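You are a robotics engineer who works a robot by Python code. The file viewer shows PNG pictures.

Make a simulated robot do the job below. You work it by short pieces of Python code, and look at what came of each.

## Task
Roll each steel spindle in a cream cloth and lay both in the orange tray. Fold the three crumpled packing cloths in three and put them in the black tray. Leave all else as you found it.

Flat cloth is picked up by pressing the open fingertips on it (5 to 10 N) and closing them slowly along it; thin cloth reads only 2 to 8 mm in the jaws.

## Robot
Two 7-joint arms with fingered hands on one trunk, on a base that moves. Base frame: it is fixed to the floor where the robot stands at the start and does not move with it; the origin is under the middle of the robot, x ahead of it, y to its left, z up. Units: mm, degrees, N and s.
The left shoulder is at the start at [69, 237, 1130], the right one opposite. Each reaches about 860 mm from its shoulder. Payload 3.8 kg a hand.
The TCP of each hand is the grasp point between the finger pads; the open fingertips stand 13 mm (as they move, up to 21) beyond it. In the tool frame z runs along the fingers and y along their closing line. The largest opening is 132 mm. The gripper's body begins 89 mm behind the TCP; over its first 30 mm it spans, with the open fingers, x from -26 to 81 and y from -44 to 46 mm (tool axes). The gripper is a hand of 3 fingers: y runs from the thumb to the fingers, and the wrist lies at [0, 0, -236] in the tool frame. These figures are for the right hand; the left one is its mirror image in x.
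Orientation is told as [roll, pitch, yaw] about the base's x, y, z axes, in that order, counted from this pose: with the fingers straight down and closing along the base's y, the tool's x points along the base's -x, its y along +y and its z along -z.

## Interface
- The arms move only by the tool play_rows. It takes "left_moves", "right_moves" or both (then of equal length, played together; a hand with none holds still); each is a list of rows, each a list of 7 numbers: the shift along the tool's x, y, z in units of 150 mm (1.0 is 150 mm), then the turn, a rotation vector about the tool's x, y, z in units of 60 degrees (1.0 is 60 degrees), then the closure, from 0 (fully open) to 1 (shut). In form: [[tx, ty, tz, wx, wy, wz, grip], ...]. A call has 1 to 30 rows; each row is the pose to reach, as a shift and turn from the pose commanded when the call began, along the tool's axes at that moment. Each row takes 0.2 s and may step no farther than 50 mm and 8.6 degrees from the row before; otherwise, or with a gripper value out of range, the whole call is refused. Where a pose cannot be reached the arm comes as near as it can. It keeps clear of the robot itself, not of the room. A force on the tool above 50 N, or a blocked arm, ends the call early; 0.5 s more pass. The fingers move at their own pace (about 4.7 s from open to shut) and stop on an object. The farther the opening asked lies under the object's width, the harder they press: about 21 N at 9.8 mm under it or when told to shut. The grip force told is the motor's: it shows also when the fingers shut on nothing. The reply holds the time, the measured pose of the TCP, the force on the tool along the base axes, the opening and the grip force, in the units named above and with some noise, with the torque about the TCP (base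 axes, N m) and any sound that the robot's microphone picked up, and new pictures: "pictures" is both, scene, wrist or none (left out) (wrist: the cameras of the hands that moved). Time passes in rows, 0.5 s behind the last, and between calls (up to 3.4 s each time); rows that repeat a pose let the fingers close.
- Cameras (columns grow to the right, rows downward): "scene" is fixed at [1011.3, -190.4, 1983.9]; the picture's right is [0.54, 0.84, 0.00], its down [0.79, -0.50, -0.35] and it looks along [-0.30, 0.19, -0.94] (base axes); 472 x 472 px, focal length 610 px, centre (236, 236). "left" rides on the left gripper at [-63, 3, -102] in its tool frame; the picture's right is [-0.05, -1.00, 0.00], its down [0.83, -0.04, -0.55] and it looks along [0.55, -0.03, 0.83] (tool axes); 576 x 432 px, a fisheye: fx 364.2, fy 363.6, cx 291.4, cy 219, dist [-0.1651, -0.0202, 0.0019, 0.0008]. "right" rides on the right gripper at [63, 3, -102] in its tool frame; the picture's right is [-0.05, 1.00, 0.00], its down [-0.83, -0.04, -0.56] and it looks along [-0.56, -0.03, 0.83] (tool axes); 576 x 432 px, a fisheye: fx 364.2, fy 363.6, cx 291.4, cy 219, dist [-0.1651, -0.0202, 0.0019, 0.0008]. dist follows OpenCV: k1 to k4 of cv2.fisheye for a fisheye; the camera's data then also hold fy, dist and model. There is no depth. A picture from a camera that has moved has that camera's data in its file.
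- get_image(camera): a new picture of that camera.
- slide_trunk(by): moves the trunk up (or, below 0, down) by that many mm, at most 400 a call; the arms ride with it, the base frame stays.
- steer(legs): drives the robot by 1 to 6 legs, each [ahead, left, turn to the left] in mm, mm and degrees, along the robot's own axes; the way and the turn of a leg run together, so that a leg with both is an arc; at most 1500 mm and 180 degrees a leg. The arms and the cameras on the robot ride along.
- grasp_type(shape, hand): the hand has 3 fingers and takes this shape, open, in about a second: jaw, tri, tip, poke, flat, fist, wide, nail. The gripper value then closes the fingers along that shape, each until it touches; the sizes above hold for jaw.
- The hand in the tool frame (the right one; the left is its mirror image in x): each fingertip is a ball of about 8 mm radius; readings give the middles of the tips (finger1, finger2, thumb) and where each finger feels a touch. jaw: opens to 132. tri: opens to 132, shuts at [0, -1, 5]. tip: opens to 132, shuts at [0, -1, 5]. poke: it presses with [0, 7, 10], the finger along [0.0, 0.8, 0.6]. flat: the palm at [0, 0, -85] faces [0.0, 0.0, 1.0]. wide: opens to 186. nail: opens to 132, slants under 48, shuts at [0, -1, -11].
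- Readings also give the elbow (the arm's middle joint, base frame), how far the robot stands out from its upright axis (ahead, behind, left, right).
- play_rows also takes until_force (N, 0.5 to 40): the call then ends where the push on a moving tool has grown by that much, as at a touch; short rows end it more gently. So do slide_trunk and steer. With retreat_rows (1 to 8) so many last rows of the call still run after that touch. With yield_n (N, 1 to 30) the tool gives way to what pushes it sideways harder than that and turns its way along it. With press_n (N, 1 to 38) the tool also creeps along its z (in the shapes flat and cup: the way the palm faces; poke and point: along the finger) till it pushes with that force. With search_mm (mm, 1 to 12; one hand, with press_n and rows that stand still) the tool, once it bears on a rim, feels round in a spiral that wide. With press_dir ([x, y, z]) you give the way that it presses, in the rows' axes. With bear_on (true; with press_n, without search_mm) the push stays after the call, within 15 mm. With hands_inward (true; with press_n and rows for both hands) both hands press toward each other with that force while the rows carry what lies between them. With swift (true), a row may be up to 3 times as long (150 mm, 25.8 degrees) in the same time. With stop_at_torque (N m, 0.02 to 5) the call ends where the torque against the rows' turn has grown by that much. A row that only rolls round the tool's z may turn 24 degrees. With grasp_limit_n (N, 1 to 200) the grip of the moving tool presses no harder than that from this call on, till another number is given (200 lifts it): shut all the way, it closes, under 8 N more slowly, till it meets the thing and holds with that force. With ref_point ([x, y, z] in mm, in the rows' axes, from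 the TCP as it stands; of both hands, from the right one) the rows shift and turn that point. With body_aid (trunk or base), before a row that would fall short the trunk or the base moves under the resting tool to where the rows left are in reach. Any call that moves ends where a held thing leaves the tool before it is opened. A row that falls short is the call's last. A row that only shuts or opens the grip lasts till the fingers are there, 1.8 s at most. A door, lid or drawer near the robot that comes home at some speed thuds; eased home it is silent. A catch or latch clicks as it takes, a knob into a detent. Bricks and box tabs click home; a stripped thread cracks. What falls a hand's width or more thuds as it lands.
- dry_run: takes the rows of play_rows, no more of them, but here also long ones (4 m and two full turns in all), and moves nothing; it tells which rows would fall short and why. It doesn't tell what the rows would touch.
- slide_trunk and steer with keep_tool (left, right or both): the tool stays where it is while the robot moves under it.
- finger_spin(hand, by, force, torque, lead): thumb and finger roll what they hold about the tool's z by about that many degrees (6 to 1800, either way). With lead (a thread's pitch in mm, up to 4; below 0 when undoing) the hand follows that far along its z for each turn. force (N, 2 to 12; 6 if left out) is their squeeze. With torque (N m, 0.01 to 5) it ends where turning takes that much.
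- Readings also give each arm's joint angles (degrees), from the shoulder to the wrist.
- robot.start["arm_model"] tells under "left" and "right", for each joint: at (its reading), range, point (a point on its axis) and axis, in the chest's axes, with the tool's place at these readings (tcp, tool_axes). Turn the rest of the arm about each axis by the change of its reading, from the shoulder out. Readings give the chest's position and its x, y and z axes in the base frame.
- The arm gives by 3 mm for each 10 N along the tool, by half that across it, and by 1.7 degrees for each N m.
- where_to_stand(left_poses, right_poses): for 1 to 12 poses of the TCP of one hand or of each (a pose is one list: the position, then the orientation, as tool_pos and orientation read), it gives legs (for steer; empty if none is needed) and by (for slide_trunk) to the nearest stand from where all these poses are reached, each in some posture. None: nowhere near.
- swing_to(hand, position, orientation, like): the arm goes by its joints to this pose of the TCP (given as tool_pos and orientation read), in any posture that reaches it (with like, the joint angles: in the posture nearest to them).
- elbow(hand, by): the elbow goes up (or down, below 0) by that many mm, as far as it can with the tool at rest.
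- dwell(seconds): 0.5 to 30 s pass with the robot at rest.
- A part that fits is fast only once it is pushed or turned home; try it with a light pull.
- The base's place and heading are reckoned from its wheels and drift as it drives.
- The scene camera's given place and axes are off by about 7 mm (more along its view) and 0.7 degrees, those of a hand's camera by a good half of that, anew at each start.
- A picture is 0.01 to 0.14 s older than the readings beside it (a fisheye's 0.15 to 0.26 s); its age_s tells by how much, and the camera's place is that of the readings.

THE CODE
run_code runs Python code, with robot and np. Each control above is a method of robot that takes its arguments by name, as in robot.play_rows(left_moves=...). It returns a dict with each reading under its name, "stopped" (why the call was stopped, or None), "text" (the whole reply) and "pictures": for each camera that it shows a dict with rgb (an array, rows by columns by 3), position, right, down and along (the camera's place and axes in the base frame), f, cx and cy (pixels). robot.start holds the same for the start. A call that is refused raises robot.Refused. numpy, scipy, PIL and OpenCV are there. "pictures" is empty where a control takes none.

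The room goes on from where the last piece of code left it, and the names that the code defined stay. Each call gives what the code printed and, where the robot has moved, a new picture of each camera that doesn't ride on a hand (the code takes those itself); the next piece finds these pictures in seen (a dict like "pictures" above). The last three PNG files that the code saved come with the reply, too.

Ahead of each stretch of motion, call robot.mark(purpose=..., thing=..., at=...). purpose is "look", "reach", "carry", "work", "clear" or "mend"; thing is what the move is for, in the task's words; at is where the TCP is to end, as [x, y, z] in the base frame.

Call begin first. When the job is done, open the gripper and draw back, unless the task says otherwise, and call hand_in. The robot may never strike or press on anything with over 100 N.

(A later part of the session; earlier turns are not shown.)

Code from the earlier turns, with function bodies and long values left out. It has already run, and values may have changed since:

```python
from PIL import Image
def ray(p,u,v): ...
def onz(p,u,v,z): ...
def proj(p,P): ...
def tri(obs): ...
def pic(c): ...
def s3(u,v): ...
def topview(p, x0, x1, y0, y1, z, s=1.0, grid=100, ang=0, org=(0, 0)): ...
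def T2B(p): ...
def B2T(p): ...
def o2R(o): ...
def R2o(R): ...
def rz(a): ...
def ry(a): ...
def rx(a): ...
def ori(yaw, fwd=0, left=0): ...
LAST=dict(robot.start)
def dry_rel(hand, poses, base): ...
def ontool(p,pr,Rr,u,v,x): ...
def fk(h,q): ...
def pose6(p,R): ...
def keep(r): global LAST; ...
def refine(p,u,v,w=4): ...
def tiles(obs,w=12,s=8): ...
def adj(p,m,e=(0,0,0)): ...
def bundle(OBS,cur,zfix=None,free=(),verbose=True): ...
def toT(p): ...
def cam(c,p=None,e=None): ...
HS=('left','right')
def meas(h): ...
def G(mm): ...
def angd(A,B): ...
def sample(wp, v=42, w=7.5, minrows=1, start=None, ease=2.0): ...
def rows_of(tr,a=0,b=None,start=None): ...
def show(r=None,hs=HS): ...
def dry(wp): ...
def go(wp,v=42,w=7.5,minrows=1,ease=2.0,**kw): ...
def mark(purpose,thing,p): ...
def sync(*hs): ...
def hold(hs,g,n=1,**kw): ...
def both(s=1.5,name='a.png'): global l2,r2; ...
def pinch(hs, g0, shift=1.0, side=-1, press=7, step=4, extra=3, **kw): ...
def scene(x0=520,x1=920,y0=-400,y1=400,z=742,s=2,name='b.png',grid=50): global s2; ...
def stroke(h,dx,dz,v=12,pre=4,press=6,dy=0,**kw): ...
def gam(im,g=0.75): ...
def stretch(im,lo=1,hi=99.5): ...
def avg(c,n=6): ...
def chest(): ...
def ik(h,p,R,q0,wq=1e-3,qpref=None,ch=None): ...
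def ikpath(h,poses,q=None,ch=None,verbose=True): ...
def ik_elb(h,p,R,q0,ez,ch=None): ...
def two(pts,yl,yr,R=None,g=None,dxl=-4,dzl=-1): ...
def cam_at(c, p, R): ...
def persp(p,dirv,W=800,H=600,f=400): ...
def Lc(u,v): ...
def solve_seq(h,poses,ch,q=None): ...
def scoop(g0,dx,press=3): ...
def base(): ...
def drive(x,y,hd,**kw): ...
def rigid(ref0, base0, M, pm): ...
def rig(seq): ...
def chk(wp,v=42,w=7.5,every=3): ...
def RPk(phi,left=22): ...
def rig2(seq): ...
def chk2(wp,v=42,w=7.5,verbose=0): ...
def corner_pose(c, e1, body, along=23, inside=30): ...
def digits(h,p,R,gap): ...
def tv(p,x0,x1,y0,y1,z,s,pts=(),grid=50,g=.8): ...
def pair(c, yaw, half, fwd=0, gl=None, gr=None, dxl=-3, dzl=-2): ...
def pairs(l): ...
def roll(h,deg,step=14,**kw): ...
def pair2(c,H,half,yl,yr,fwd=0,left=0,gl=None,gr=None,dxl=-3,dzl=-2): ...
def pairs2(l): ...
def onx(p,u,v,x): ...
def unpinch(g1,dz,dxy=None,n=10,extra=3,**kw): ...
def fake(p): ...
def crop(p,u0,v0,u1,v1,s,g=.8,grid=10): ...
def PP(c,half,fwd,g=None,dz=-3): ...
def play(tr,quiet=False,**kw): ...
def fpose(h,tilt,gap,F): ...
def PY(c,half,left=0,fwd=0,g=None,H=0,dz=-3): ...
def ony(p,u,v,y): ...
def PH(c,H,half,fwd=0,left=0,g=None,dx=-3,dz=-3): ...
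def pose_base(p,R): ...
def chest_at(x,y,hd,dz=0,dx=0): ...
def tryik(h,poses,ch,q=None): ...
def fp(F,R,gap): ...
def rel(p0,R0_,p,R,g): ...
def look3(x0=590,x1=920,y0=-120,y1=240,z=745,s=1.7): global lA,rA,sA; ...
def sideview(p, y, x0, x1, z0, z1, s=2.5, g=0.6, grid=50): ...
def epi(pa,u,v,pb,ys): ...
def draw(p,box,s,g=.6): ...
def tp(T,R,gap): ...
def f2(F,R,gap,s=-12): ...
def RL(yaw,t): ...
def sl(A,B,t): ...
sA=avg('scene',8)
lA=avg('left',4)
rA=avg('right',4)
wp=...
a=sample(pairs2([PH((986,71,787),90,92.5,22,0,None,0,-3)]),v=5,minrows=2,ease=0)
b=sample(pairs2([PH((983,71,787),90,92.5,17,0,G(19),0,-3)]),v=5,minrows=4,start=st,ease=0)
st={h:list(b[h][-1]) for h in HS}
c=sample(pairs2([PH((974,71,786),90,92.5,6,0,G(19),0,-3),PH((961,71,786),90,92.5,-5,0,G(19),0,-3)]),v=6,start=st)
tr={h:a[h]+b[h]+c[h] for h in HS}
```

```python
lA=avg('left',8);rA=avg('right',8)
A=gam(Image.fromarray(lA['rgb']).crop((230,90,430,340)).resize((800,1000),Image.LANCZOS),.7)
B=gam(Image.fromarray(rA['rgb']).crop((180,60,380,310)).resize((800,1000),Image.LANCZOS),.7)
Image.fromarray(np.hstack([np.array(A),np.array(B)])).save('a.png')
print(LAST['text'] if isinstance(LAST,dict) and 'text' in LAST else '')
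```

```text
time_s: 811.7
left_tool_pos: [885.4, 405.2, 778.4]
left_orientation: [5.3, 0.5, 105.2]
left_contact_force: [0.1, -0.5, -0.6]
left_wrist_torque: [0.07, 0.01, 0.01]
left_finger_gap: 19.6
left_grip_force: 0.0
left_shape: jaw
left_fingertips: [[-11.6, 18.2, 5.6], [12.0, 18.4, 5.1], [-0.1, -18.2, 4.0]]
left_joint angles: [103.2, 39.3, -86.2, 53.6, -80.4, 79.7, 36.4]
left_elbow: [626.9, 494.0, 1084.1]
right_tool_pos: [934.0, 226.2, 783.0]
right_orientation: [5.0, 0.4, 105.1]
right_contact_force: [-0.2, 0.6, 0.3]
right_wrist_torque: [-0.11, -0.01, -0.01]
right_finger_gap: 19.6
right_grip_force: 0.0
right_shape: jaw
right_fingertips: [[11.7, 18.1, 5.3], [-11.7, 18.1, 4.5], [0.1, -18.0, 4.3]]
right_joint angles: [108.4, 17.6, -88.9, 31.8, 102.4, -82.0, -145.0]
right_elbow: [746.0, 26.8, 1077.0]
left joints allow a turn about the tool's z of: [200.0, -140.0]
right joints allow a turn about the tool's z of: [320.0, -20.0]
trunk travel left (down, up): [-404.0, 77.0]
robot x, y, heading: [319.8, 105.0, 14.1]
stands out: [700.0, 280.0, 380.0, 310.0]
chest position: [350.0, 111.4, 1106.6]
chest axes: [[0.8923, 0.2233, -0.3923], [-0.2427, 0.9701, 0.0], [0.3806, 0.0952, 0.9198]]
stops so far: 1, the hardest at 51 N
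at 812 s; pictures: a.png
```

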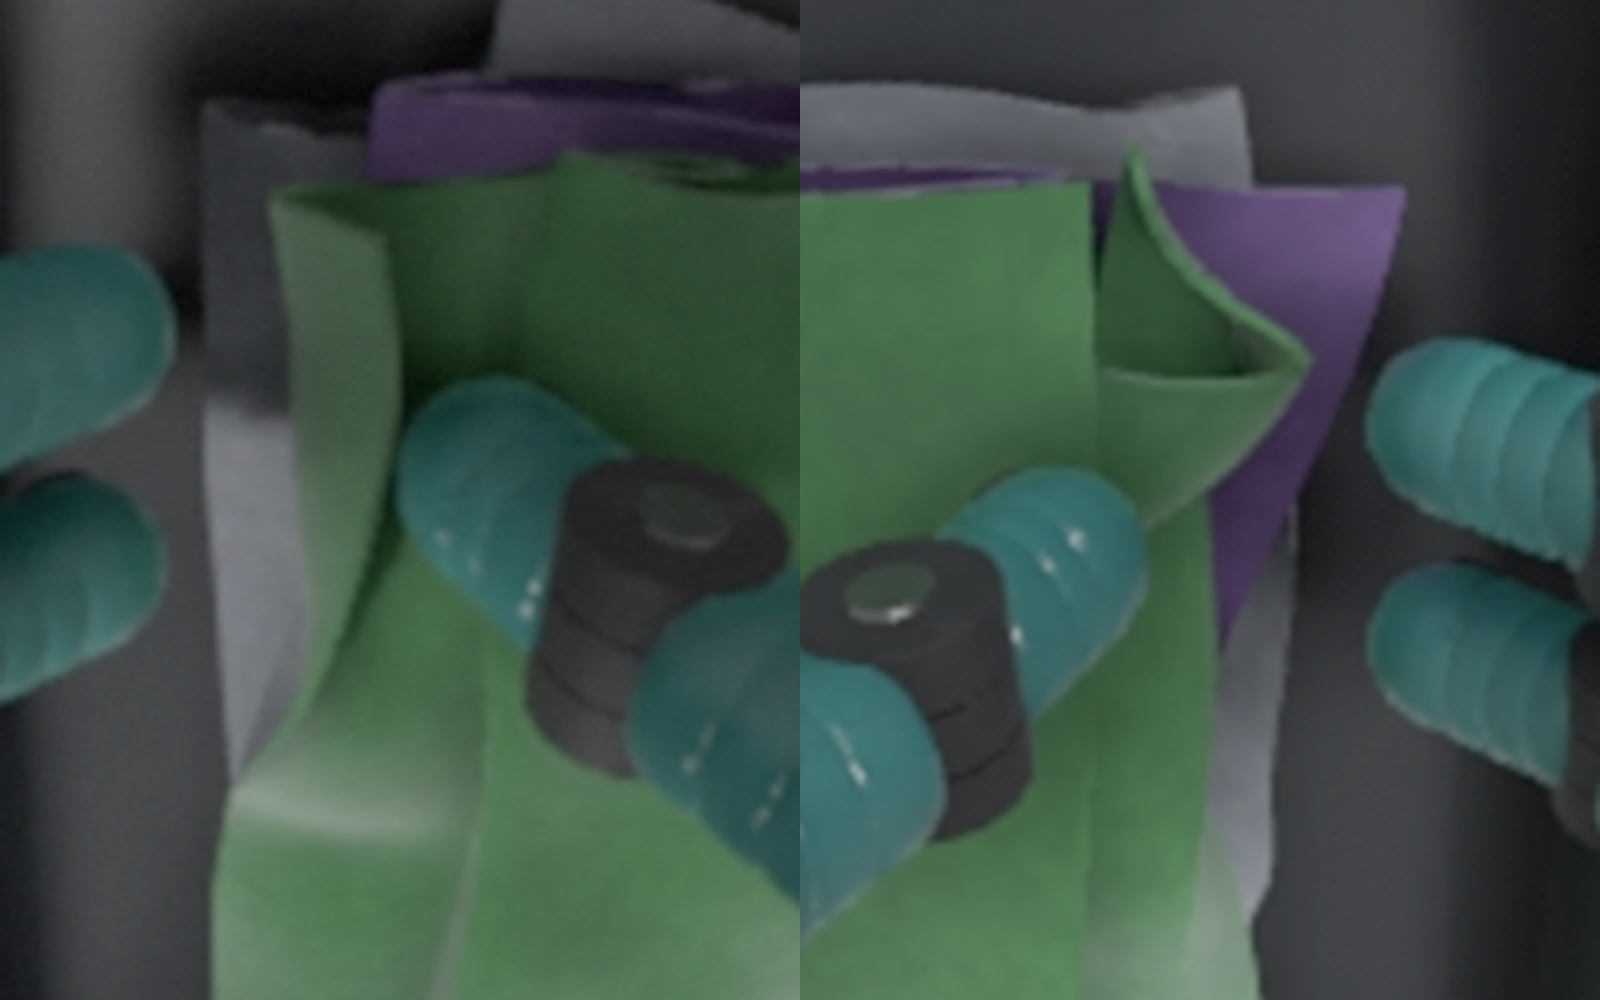

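```python
pl,Rl=meas('left');pr,Rr=meas('right')
# knuckle of the outer finger: side face at y' = tcp +/- 21
for nm,p,uv,y in (('L knuckle',lA,(262/1.4,240/1.4),pl[1]+21),('L knuckle2',lA,(155/1.4,327/1.4),pl[1]+21),('L tip',lA,(352/1.4,243/1.4),pl[1]+12),('R knuckle',rA,((1372-806)/1.4,231/1.4),pr[1]-21),('R knuckle2',rA,((1470-806)/1.4,303/1.4),pr[1]-21),('R tip',rA,((1287-806)/1.4,233/1.4),pr[1]-12)):
    try: print(nm,np.round(ony(p,uv,y)))
    except Exception as e: print(nm,e)
for nm,p,uv in (('rimL',lA,(216/1.4,120/1.4)),('rimL',lA,(217/1.4,200/1.4)),('rimR',rA,((1393-806)/1.4,120/1.4))):
    try: print(nm,np.round(onz(p,uv,778)))
    except Exception as e: print(nm,e)
```

```text
L knuckle ony() missing 1 required positional argument: 'y'
L knuckle2 ony() missing 1 required positional argument: 'y'
L tip ony() missing 1 required positional argument: 'y'
R knuckle ony() missing 1 required positional argument: 'y'
R knuckle2 ony() missing 1 required positional argument: 'y'
R tip ony() missing 1 required positional argument: 'y'
rimL onz() missing 1 required positional argument: 'z'
rimL onz() missing 1 required positional argument: 'z'
rimR onz() missing 1 required positional argument: 'z'
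at 812 s; pictures: none, as the robot has not moved
```

```python
for nm,p,uv,y in (('L knuckle',lA,(262/1.4,240/1.4),pl[1]+21),('L knuckle2',lA,(155/1.4,327/1.4),pl[1]+21),('L tip',lA,(352/1.4,243/1.4),pl[1]+12),('R knuckle',rA,((1372-806)/1.4,231/1.4),pr[1]-21),('R knuckle2',rA,((1470-806)/1.4,303/1.4),pr[1]-21),('R tip',rA,((1287-806)/1.4,233/1.4),pr[1]-12)):
    print(nm,np.round(ony(p,*uv,y)))
for nm,p,uv in (('rimL',lA,(216/1.4,120/1.4)),('rimL',lA,(217/1.4,200/1.4)),('rimR',rA,((1393-806)/1.4,120/1.4)),('rimR',rA,((1390-806)/1.4,200/1.4))):
    print(nm,np.round(onz(p,*uv,778)))
print('left hem', [np.round(onz(lA,230+u/4,90+v/4,z)) for u,v,z in ((275,200,763),(385,240,772),(385,240,778),(310,720,763))])
print('right curl', [np.round(onz(rA,180+(u-800)/4,60+v/4,z)) for u,v,z in ((1135,150,763),(1310,355,765),(1310,355,775),(1100,370,775),(1100,370,785))])
```

```text
L knuckle [929. 184. 791.]
L knuckle2 [920. 184. 824.]
L tip [944. 175. 772.]
R knuckle [931. -43. 802.]
R knuckle2 [923. -43. 830.]
R tip [945. -34. 782.]
rimL [912. 208. 778.]
rimL [912. 187. 778.]
rimR [917. -62. 778.]
rimR [917. -40. 778.]
left hem [array([959., 185., 763.]), array([968., 186., 772.]), array([968., 189., 778.]), array([967., 127., 763.])]
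right curl [array([969., -55., 763.]), array([955., -34., 765.]), array([956., -39., 775.]), array([973., -39., 775.]), array([973., -43., 785.])]
at 812 s; pictures: none, as the robot has not moved
```

```python
wp={'left':[((958,163.5,783.5),ori(90,-6,0),G(19)),((954,165,784),ori(90,-7,0),G(11)),((949,166,784.5),ori(90,-8,0),G(11)),((949,166,786),ori(90,-8,0),G(11))],
    'right':[((971,-28,785),ori(90,-5,0),G(19)),((970,-39,784),ori(90,-5,0),G(11)),((957,-39,783),ori(90,-7,0),G(11)),((948,-39,784),ori(90,-7,0),G(11))]}
tr=sample(wp,v=6)
print(len(tr['left']))
print(dry(tr))
```

```text
9
DRY: ['every row is in reach']
{'stopped': None, 'text': 'every row is in reach\nleft fingertips at the last pose, as now bent (base frame): [[852.0, 411.0, 779.0], [859.0, 388.0, 779.0], [891.0, 409.0, 774.0]]\nright fingertips at the last pose, as now bent (base frame): [[911.0, 189.0, 778.0], [905.0, 212.0, 778.0], [944.0, 210.0, 775.0]]', 'every row is in reach': '', 'left fingertips at the last pose, as now bent (base frame)': [[852.0, 411.0, 779.0], [859.0, 388.0, 779.0], [891.0, 409.0, 774.0]], 'right fingertips at the last pose, as now bent (base frame)': [[911.0, 189.0, 778.0], [905.0, 212.0, 778.0], [944.0, 210.0, 775.0]], 'pictures': {}}
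at 812 s; pictures: scene
```

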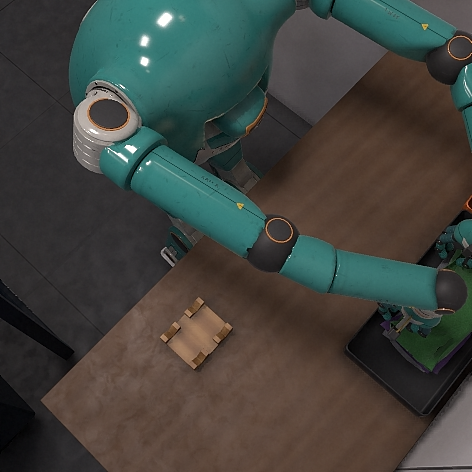

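```python
mark('work','green packing cloth',(949,64,784))
r=play(tr)
lA=avg('left',4);rA=avg('right',4)
Image.fromarray(np.hstack([lA['rgb'],rA['rgb']])).resize((int(1152*1.4),int(432*1.4)),Image.LANCZOS).save('a.png')
A=gam(Image.fromarray(lA['rgb']).crop((230,90,430,340)).resize((600,750),Image.LANCZOS),.7)
B=gam(Image.fromarray(rA['rgb']).crop((180,60,380,310)).resize((600,750),Image.LANCZOS),.7)
Image.fromarray(np.hstack([np.array(A),np.array(B)])).save('b.png')
```

```text
t 813.9 stopped: None
 left: p [948.2 165.3 781. ] cmd err [-0.8 -0.7 -5. ] 0.4deg F [-0.4 -0.4 -0.4] gap 10.8 grip 0.1 elbow [ 733.  318. 1084.] q [103.3, 39.7, -86.0, 54.0, -79.0, 82.4, 36.3]
 right: p [948.4 -41.1 781.6] cmd err [ 0.4 -2.1 -2.4] 0.5deg F [1.  0.5 1.5] gap 10.8 grip 0.0 elbow [ 731. -196. 1083.] q [108.4, 23.0, -90.9, 40.1, 104.7, -81.8, -142.6]
 > right_touch: [-, [-12.3, 31.8, -2.3], -]
 > left joints allow a turn about the tool's z of: [200.0, -140.0]
 > right joints allow a turn about the tool's z of: [320.0, -30.0]
 > stops so far: 1, the hardest at 51 N
at 814 s; pictures: scene, a.png, b.png
```

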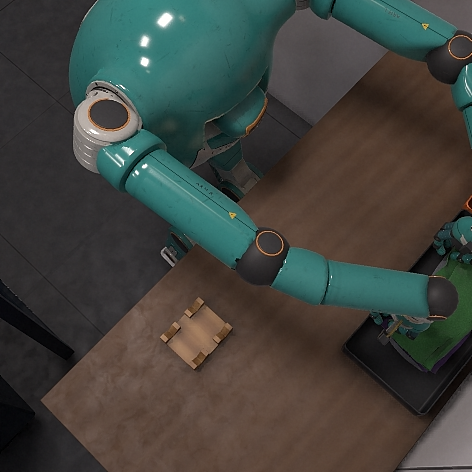

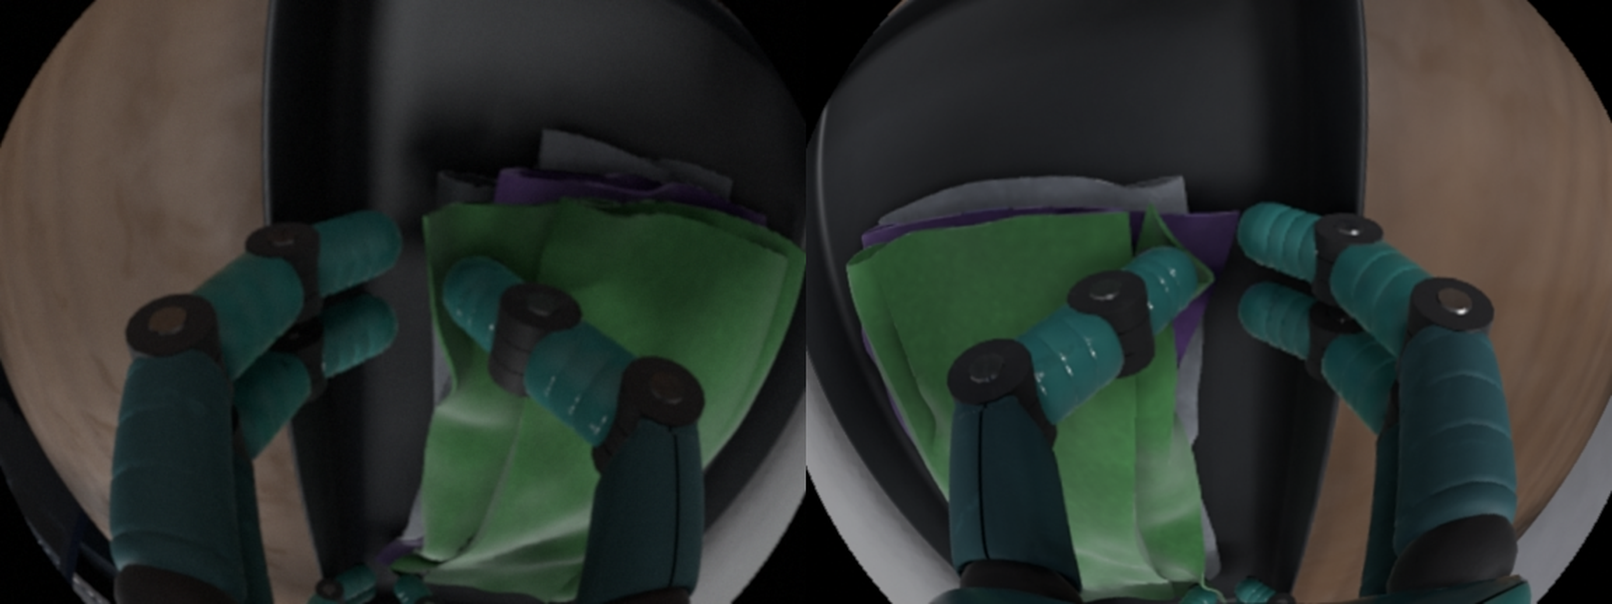

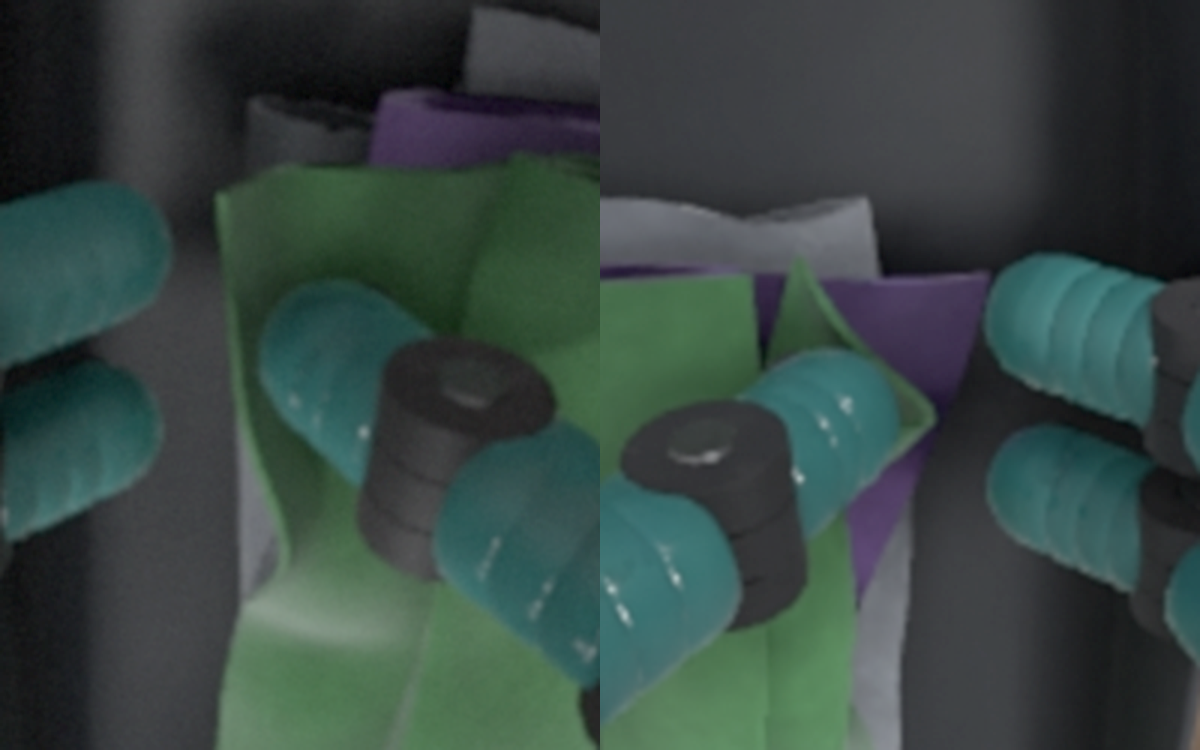

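```python
wp={'left':[((945,166,791),ori(90,-8,0),G(11)),((941,166,803),ori(90,-7,0),G(11)),((942,175,835),ori(90,-2,0),G(40)),((950,200,900),ori(90,8,0),G(90))],
    'right':[((949,-39,791),ori(90,-7,0),G(11)),((948,-39,803),ori(90,-6,0),G(11)),((946,-45,835),ori(90,-2,0),G(40)),((950,-60,900),ori(90,8,0),G(90))]}
mark('clear','green packing cloth',(950,70,900))
tr=sample(wp,v=[5,8,18,30])
print(len(tr['left']))
r=play(tr)
look3(900,1140,-140,290,763,1.3)
Image.fromarray(np.hstack([np.array(tv(p,900,1140,-140,290,765,2)) for p in (lA,rA)])).save('b.png')
```

```text
9
t 816.2 stopped: None
 left: p [949.9 200.1 895.1] cmd err [-0.1  0.1 -4.9] 0.5deg F [-0.2 -0.1 -0.4] gap 87.8 grip 0.0 elbow [ 700.  404. 1158.] q [111.2, 59.3, -83.9, 83.3, -86.5, 78.1, 49.6]
 right: p [949.9 -60.5 897.2] cmd err [-0.1 -0.5 -2.8] 0.6deg F [ 0.   0.5 -0.2] gap 88.2 grip 0.0 elbow [ 722. -281. 1173.] q [119.3, 41.9, -91.0, 73.6, 97.6, -76.5, -124.4]
 > left joints allow a turn about the tool's z of: [220.0, -120.0]
 > right joints allow a turn about the tool's z of: [300.0, -40.0]
 > stops so far: 1, the hardest at 51 N
at 816 s; pictures: scene, a.png, b.png
```

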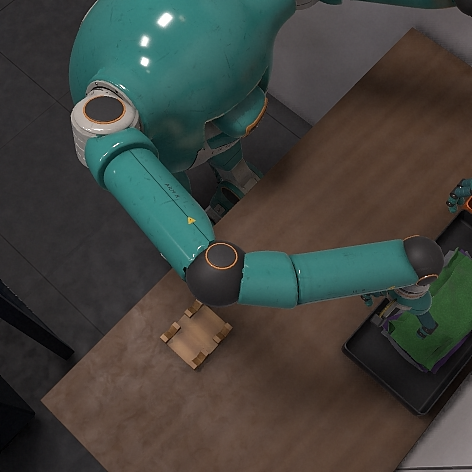

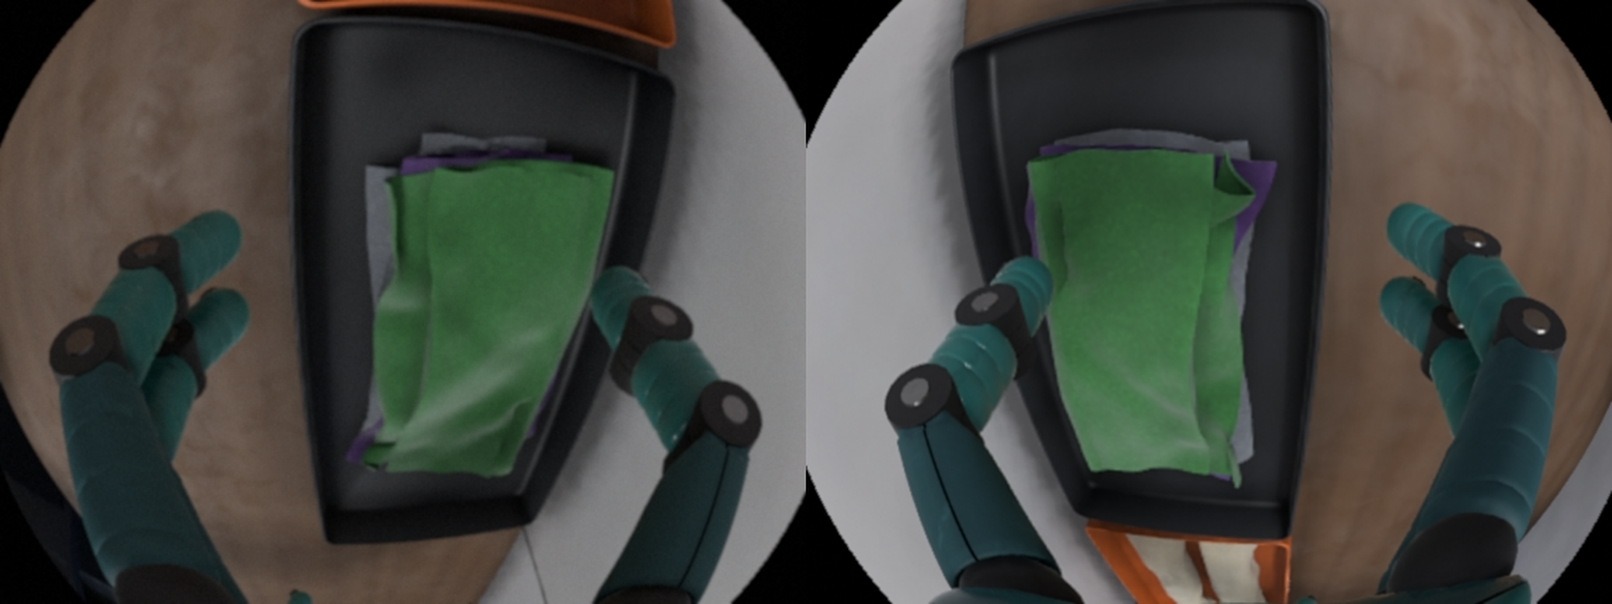

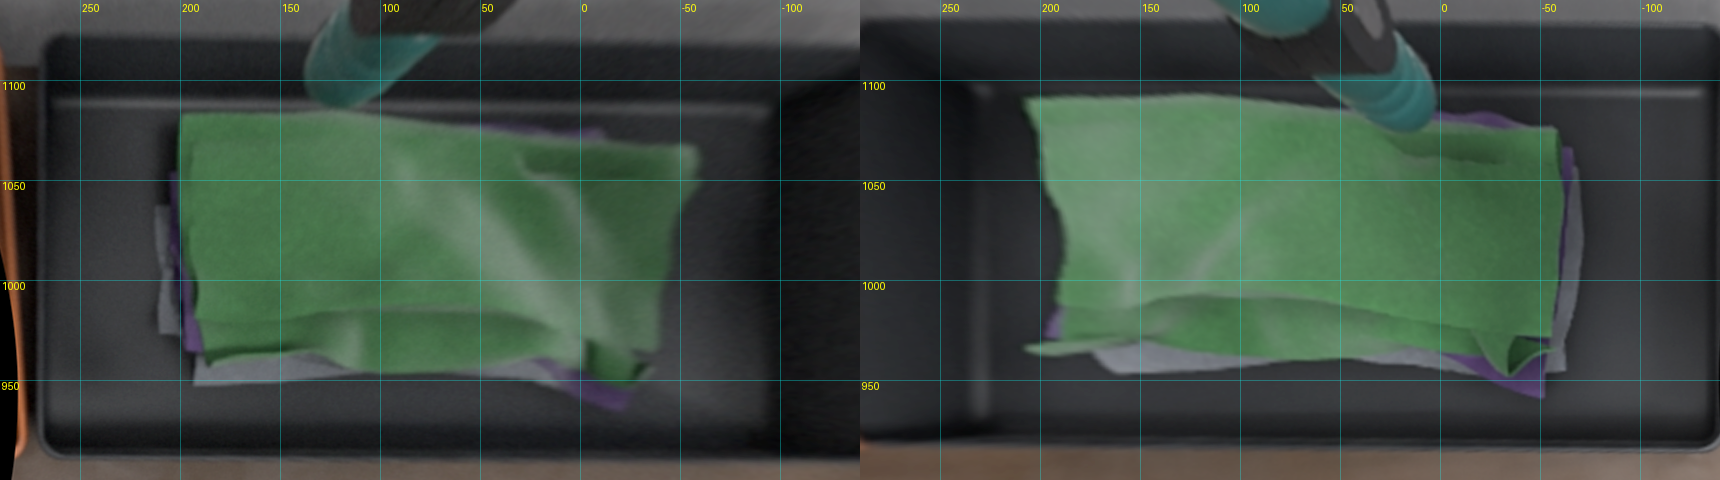

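```python
lA=avg('left',10);rA=avg('right',10)
A=gam(Image.fromarray(lA['rgb']).crop((230,80,460,350)).resize((805,945),Image.LANCZOS),.7)
B=gam(Image.fromarray(rA['rgb']).crop((140,80,370,350)).resize((805,945),Image.LANCZOS),.7)
Image.fromarray(np.hstack([np.array(A),np.array(B)])).save('a.png')
sA=avg('scene',8)
gam(Image.fromarray(sA['rgb']).crop((332,200,472,420)).resize((700,1100),Image.LANCZOS),.7).save('b.png')
```

```text
at 816 s; pictures: a.png, b.png
```

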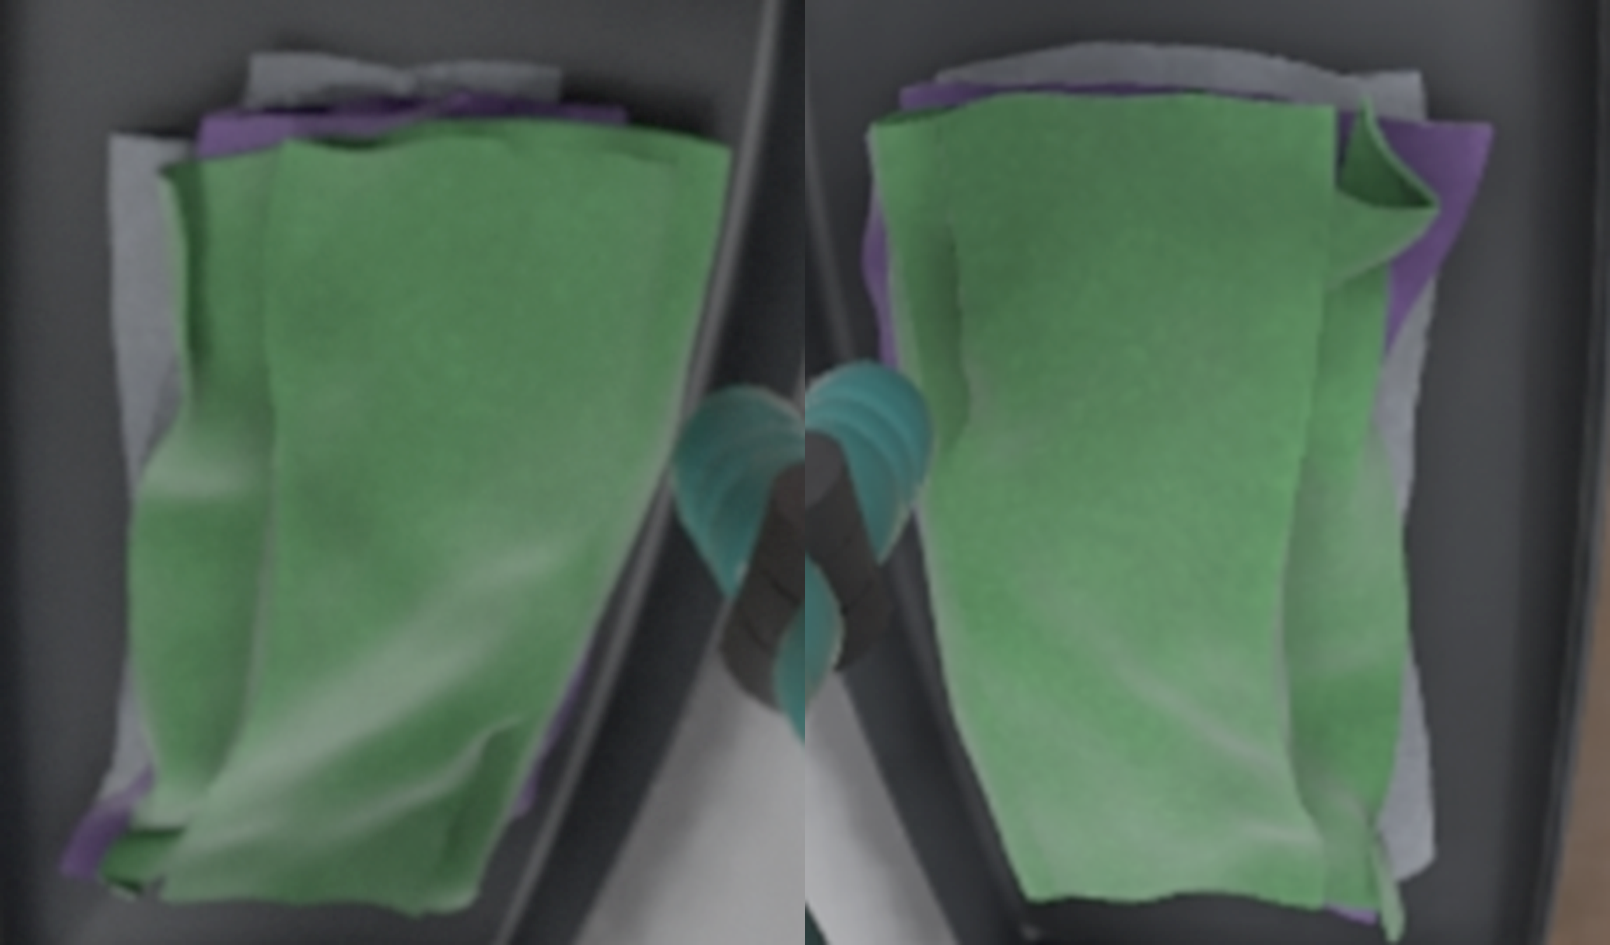

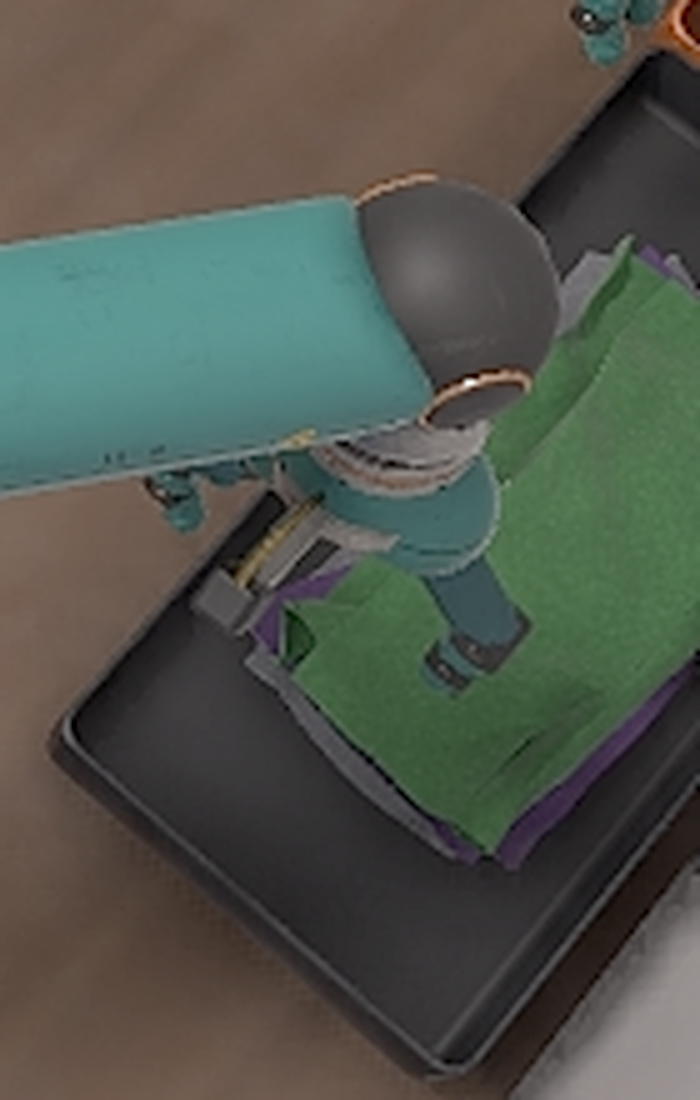

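```python
Lp=lambda u,v:(lA,230+u/3.5,80+v/3.5)
Rp=lambda u,v:(rA,140+(u-805)/3.5,80+v/3.5)
Sp=lambda u,v:(sA,332+u/5,200+v/5)
print('left hem corner',tri([Lp(162,172),Rp(1395,938)]))
print('top fold left end',tri([Lp(285,142),Rp(1322,905)]))
print('far left corner',tri([Lp(728,150),Rp(1030,897)]))
print('far right corner',tri([Lp(470,905),Rp(872,128)]))
print('top fold right end',tri([Lp(165,897),Rp(1335,106)]))
print('curl apex',tri([Lp(100,872),Rp(1438,208)]))
print('curl side',tri([Lp(135,895),Rp(1367,100)]))
print('purple corner',tri([Lp(62,872),Rp(1492,126)]))
print('gray near-left',tri([Lp(110,135),Rp(1433,860)]))
```

```text
left hem corner (array([959.7, 189.1, 776.6]), [3.4, 3.4])
top fold left end (array([984.5, 191.1, 763.6]), [2.9, 2.9])
far left corner (array([1083.3,  199.2,  768.6]), [2.6, 2.6])
far right corner (array([1070.2,  -58.2,  766.6]), [2.9, 2.9])
top fold right end (array([970.3, -52.3, 753.9]), [2.5, 2.5])
curl apex (array([949.5, -31.3, 758.5]), [2.4, 2.4])
curl side (array([962.4, -53. , 752. ]), [3.9, 3.9])
purple corner (array([938.4, -45.8, 746.3]), [2.6, 2.6])
gray near-left (array([951.5, 186.6, 745.7]), [2.9, 2.9])
at 816 s; pictures: none, as the robot has not moved
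```

```python
wp={'left':[((900,205,940),ori(90,12,0),0.0),((810,210,975),ori(90,18,0),0.0)],
    'right':[((900,-75,940),ori(90,12,0),0.0),((810,-100,975),ori(90,18,0),0.0)]}
tr=sample(wp,v=32)
d=robot.dry_run(**rows_of(tr));print(d['text'].split('\n')[0],len(tr['left']))
if d['text'].startswith('every row'):
    mark('clear','packing cloths in the black tray',(810,55,975))
    r=play(tr)
    sA=avg('scene',6);lA=avg('left',6);rA=avg('right',6)
    Image.fromarray(np.hstack([lA['rgb'],rA['rgb']])).resize((int(1152*1.4),int(432*1.4)),Image.LANCZOS).save('a.png')
    Image.fromarray(np.hstack([np.array(tv(p,860,1150,-160,640,765,1.0)) for p in (sA,rA)])).save('b.png')
```

```text
every row is in reach 7
t 818.1 stopped: None
 left: p [809.4 210.7 970.7] cmd err [-0.6  0.7 -4.3] 0.4deg F [-0.5 -0.4 -0.4] gap 131.6 grip 0.1 elbow [ 618.  487. 1212.] q [119.5, 81.1, -81.2, 126.9, -90.3, 79.6, 74.6]
 right: p [ 809.8 -100.4  972.6] cmd err [-0.2 -0.4 -2.4] 0.3deg F [-0.1  0.8 -0.3] gap 131.9 grip 0.1 elbow [ 658. -384. 1242.] q [129.9, 65.0, -89.8, 121.3, 91.3, -77.2, -96.4]
 > left joints allow a turn about the tool's z of: [240.0, -90.0]
 > right joints allow a turn about the tool's z of: [270.0, -70.0]
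 > stops so far: 1, the hardest at 51 N
at 818 s; pictures: scene, a.png, b.png
```

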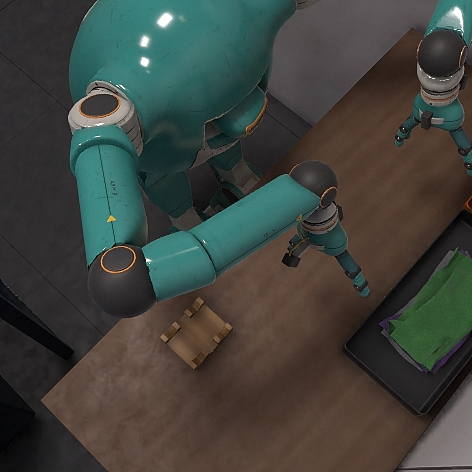

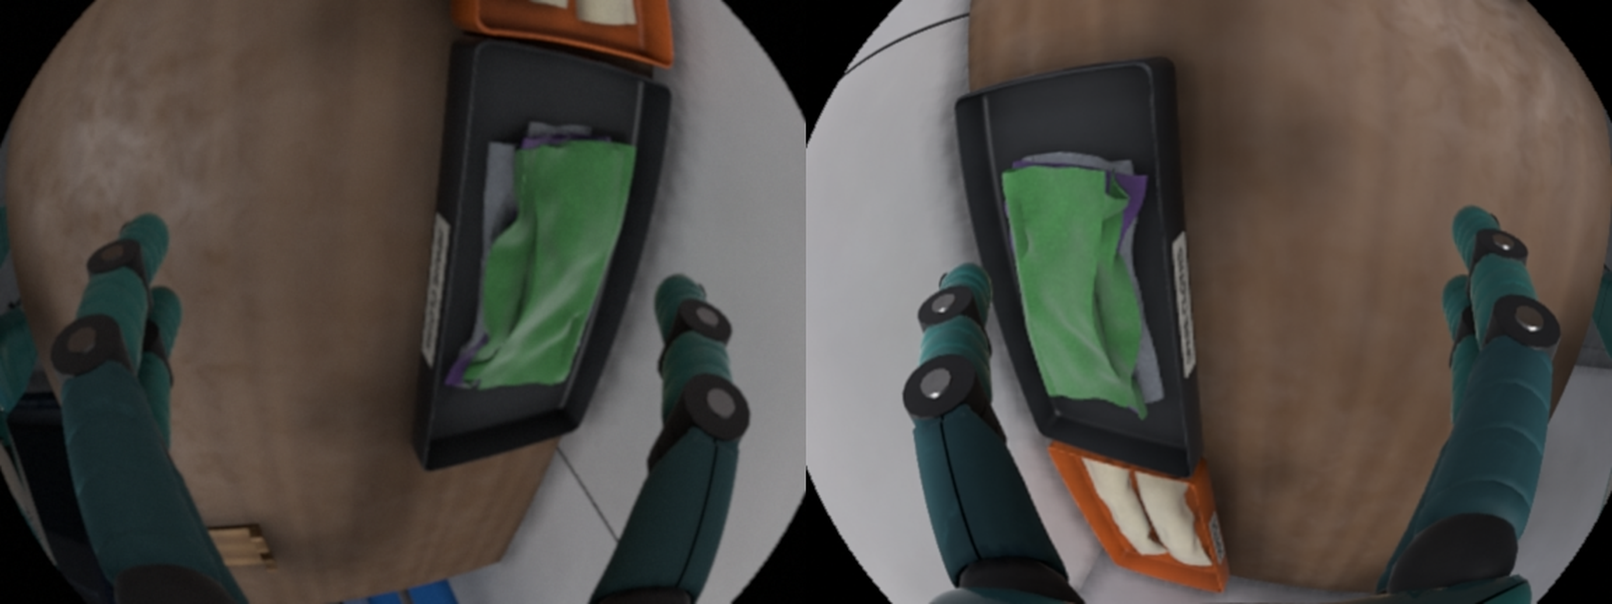

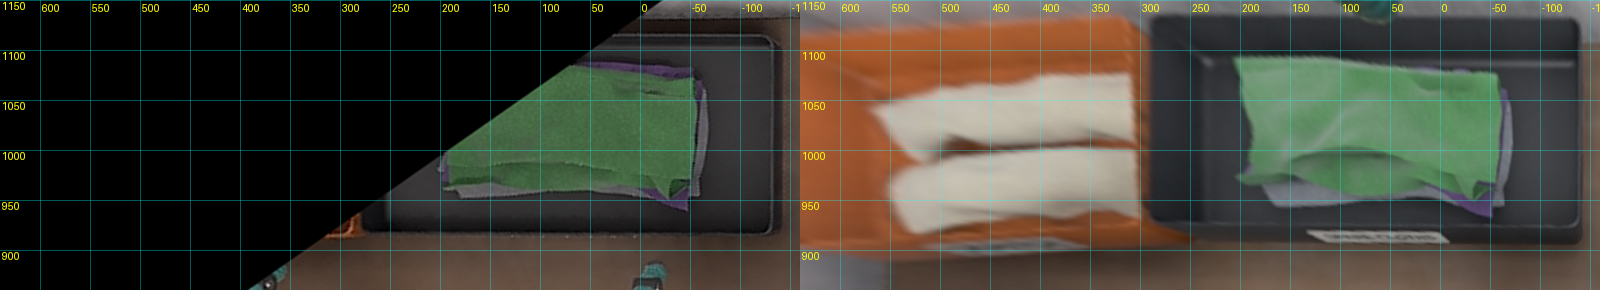

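```python
Image.fromarray(np.vstack([np.array(tv(p,920,1120,-90,230,765,2.6,grid=20)) for p in (sA,lA,rA)])).save('a.png')
A=gam(Image.fromarray(lA['rgb']).crop((290,70,480,300)).resize((760,920),Image.LANCZOS),.7)
B=gam(Image.fromarray(rA['rgb']).crop((110,90,300,320)).resize((760,920),Image.LANCZOS),.7)
Image.fromarray(np.hstack([np.array(A),np.array(B)])).save('b.png')
gam(Image.fromarray(rA['rgb']).crop((160,300,320,432)).resize((960,792),Image.LANCZOS),.8).save('c.png')
for p in (sA,lA,rA): print(ray(p,200,200)[0].round())
```

```text
[ 928. -441. 1983.]
[ 774.  278. 1065.]
[ 777. -164. 1071.]
at 818 s; pictures: a.png, b.png, c.png
```

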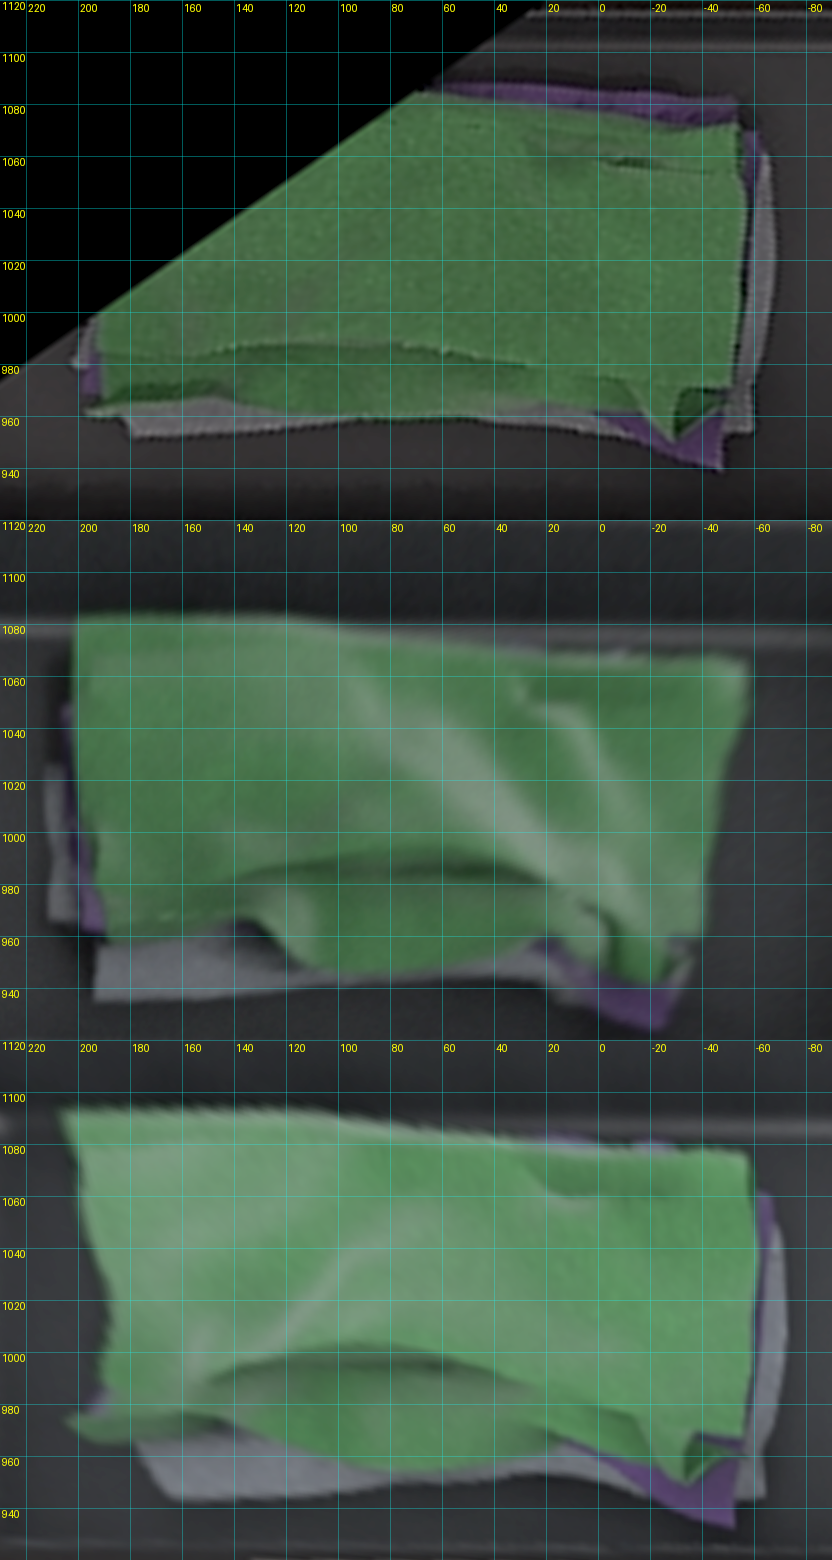

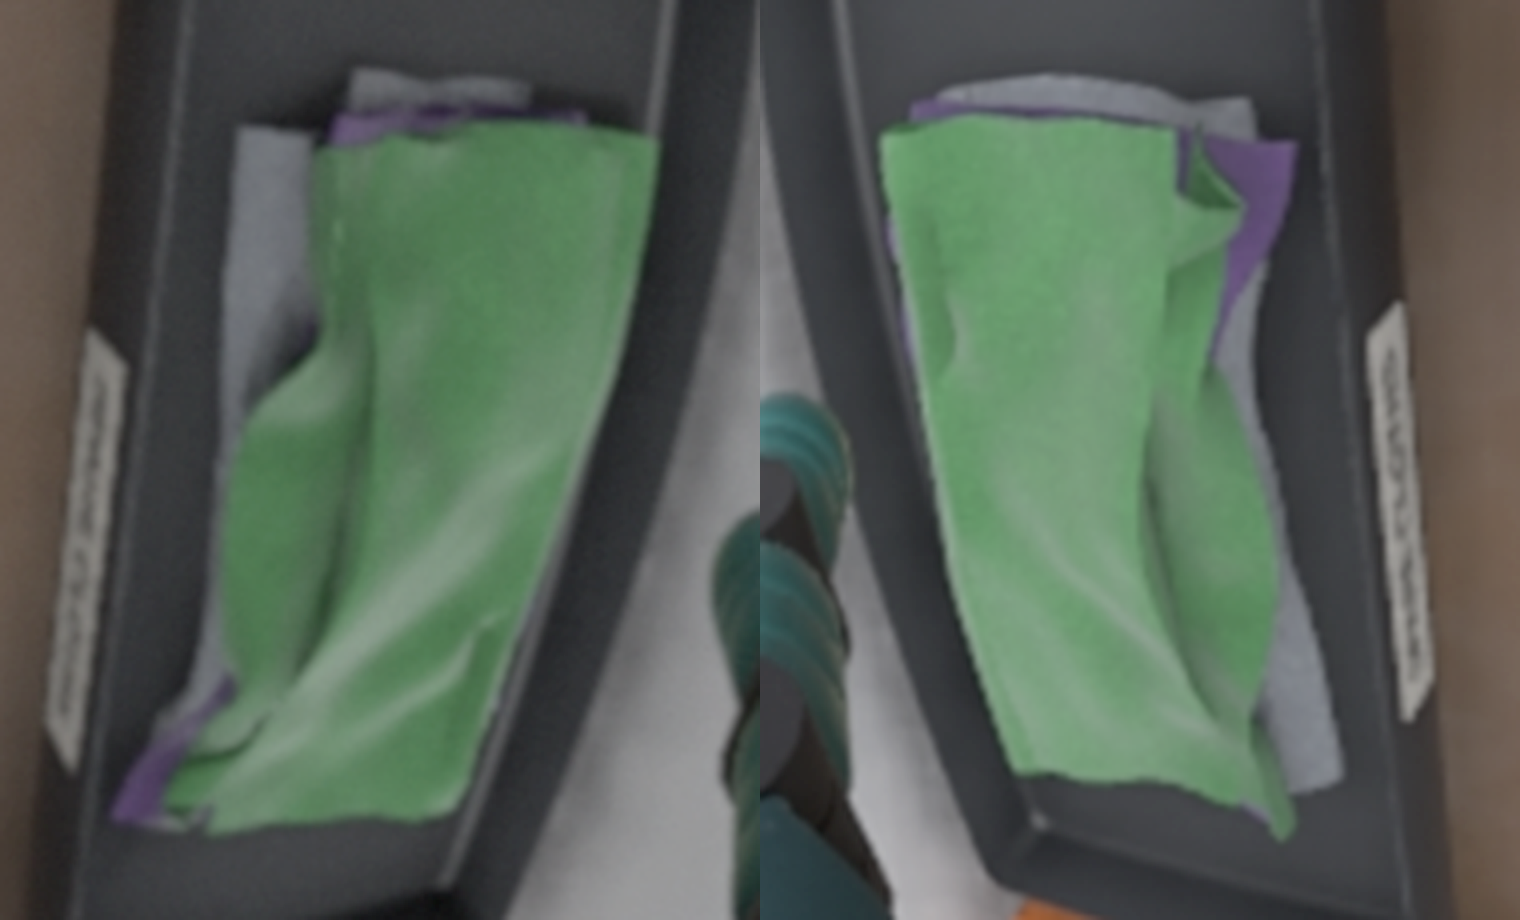

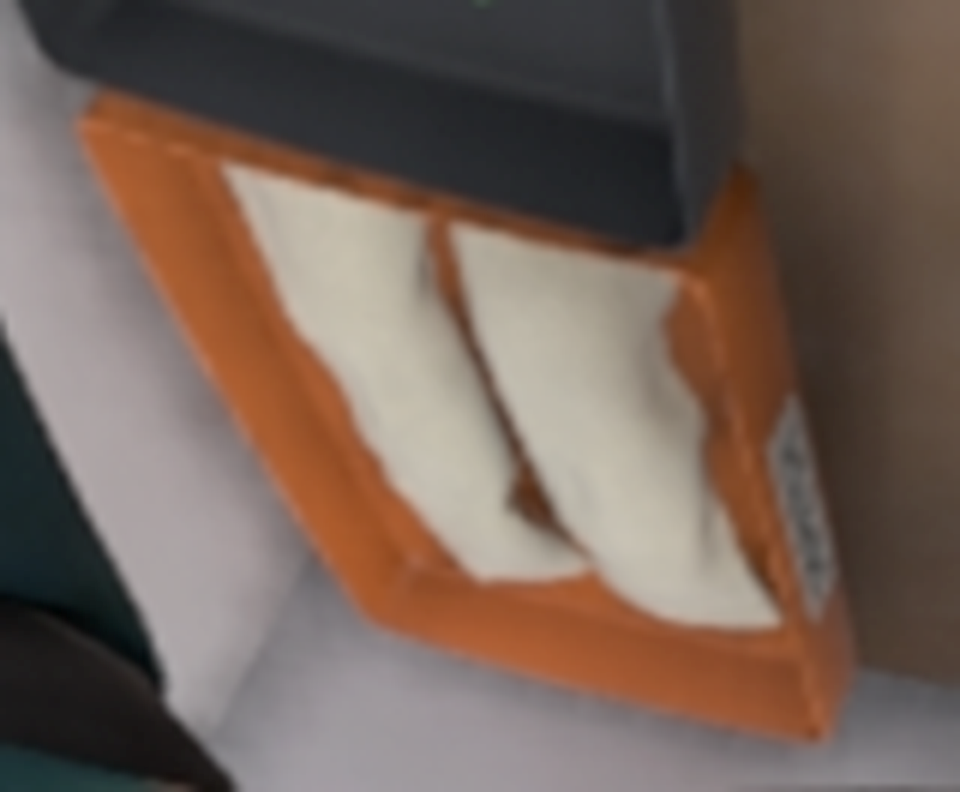

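Request:
hand_in()

```text
Handed in.
```

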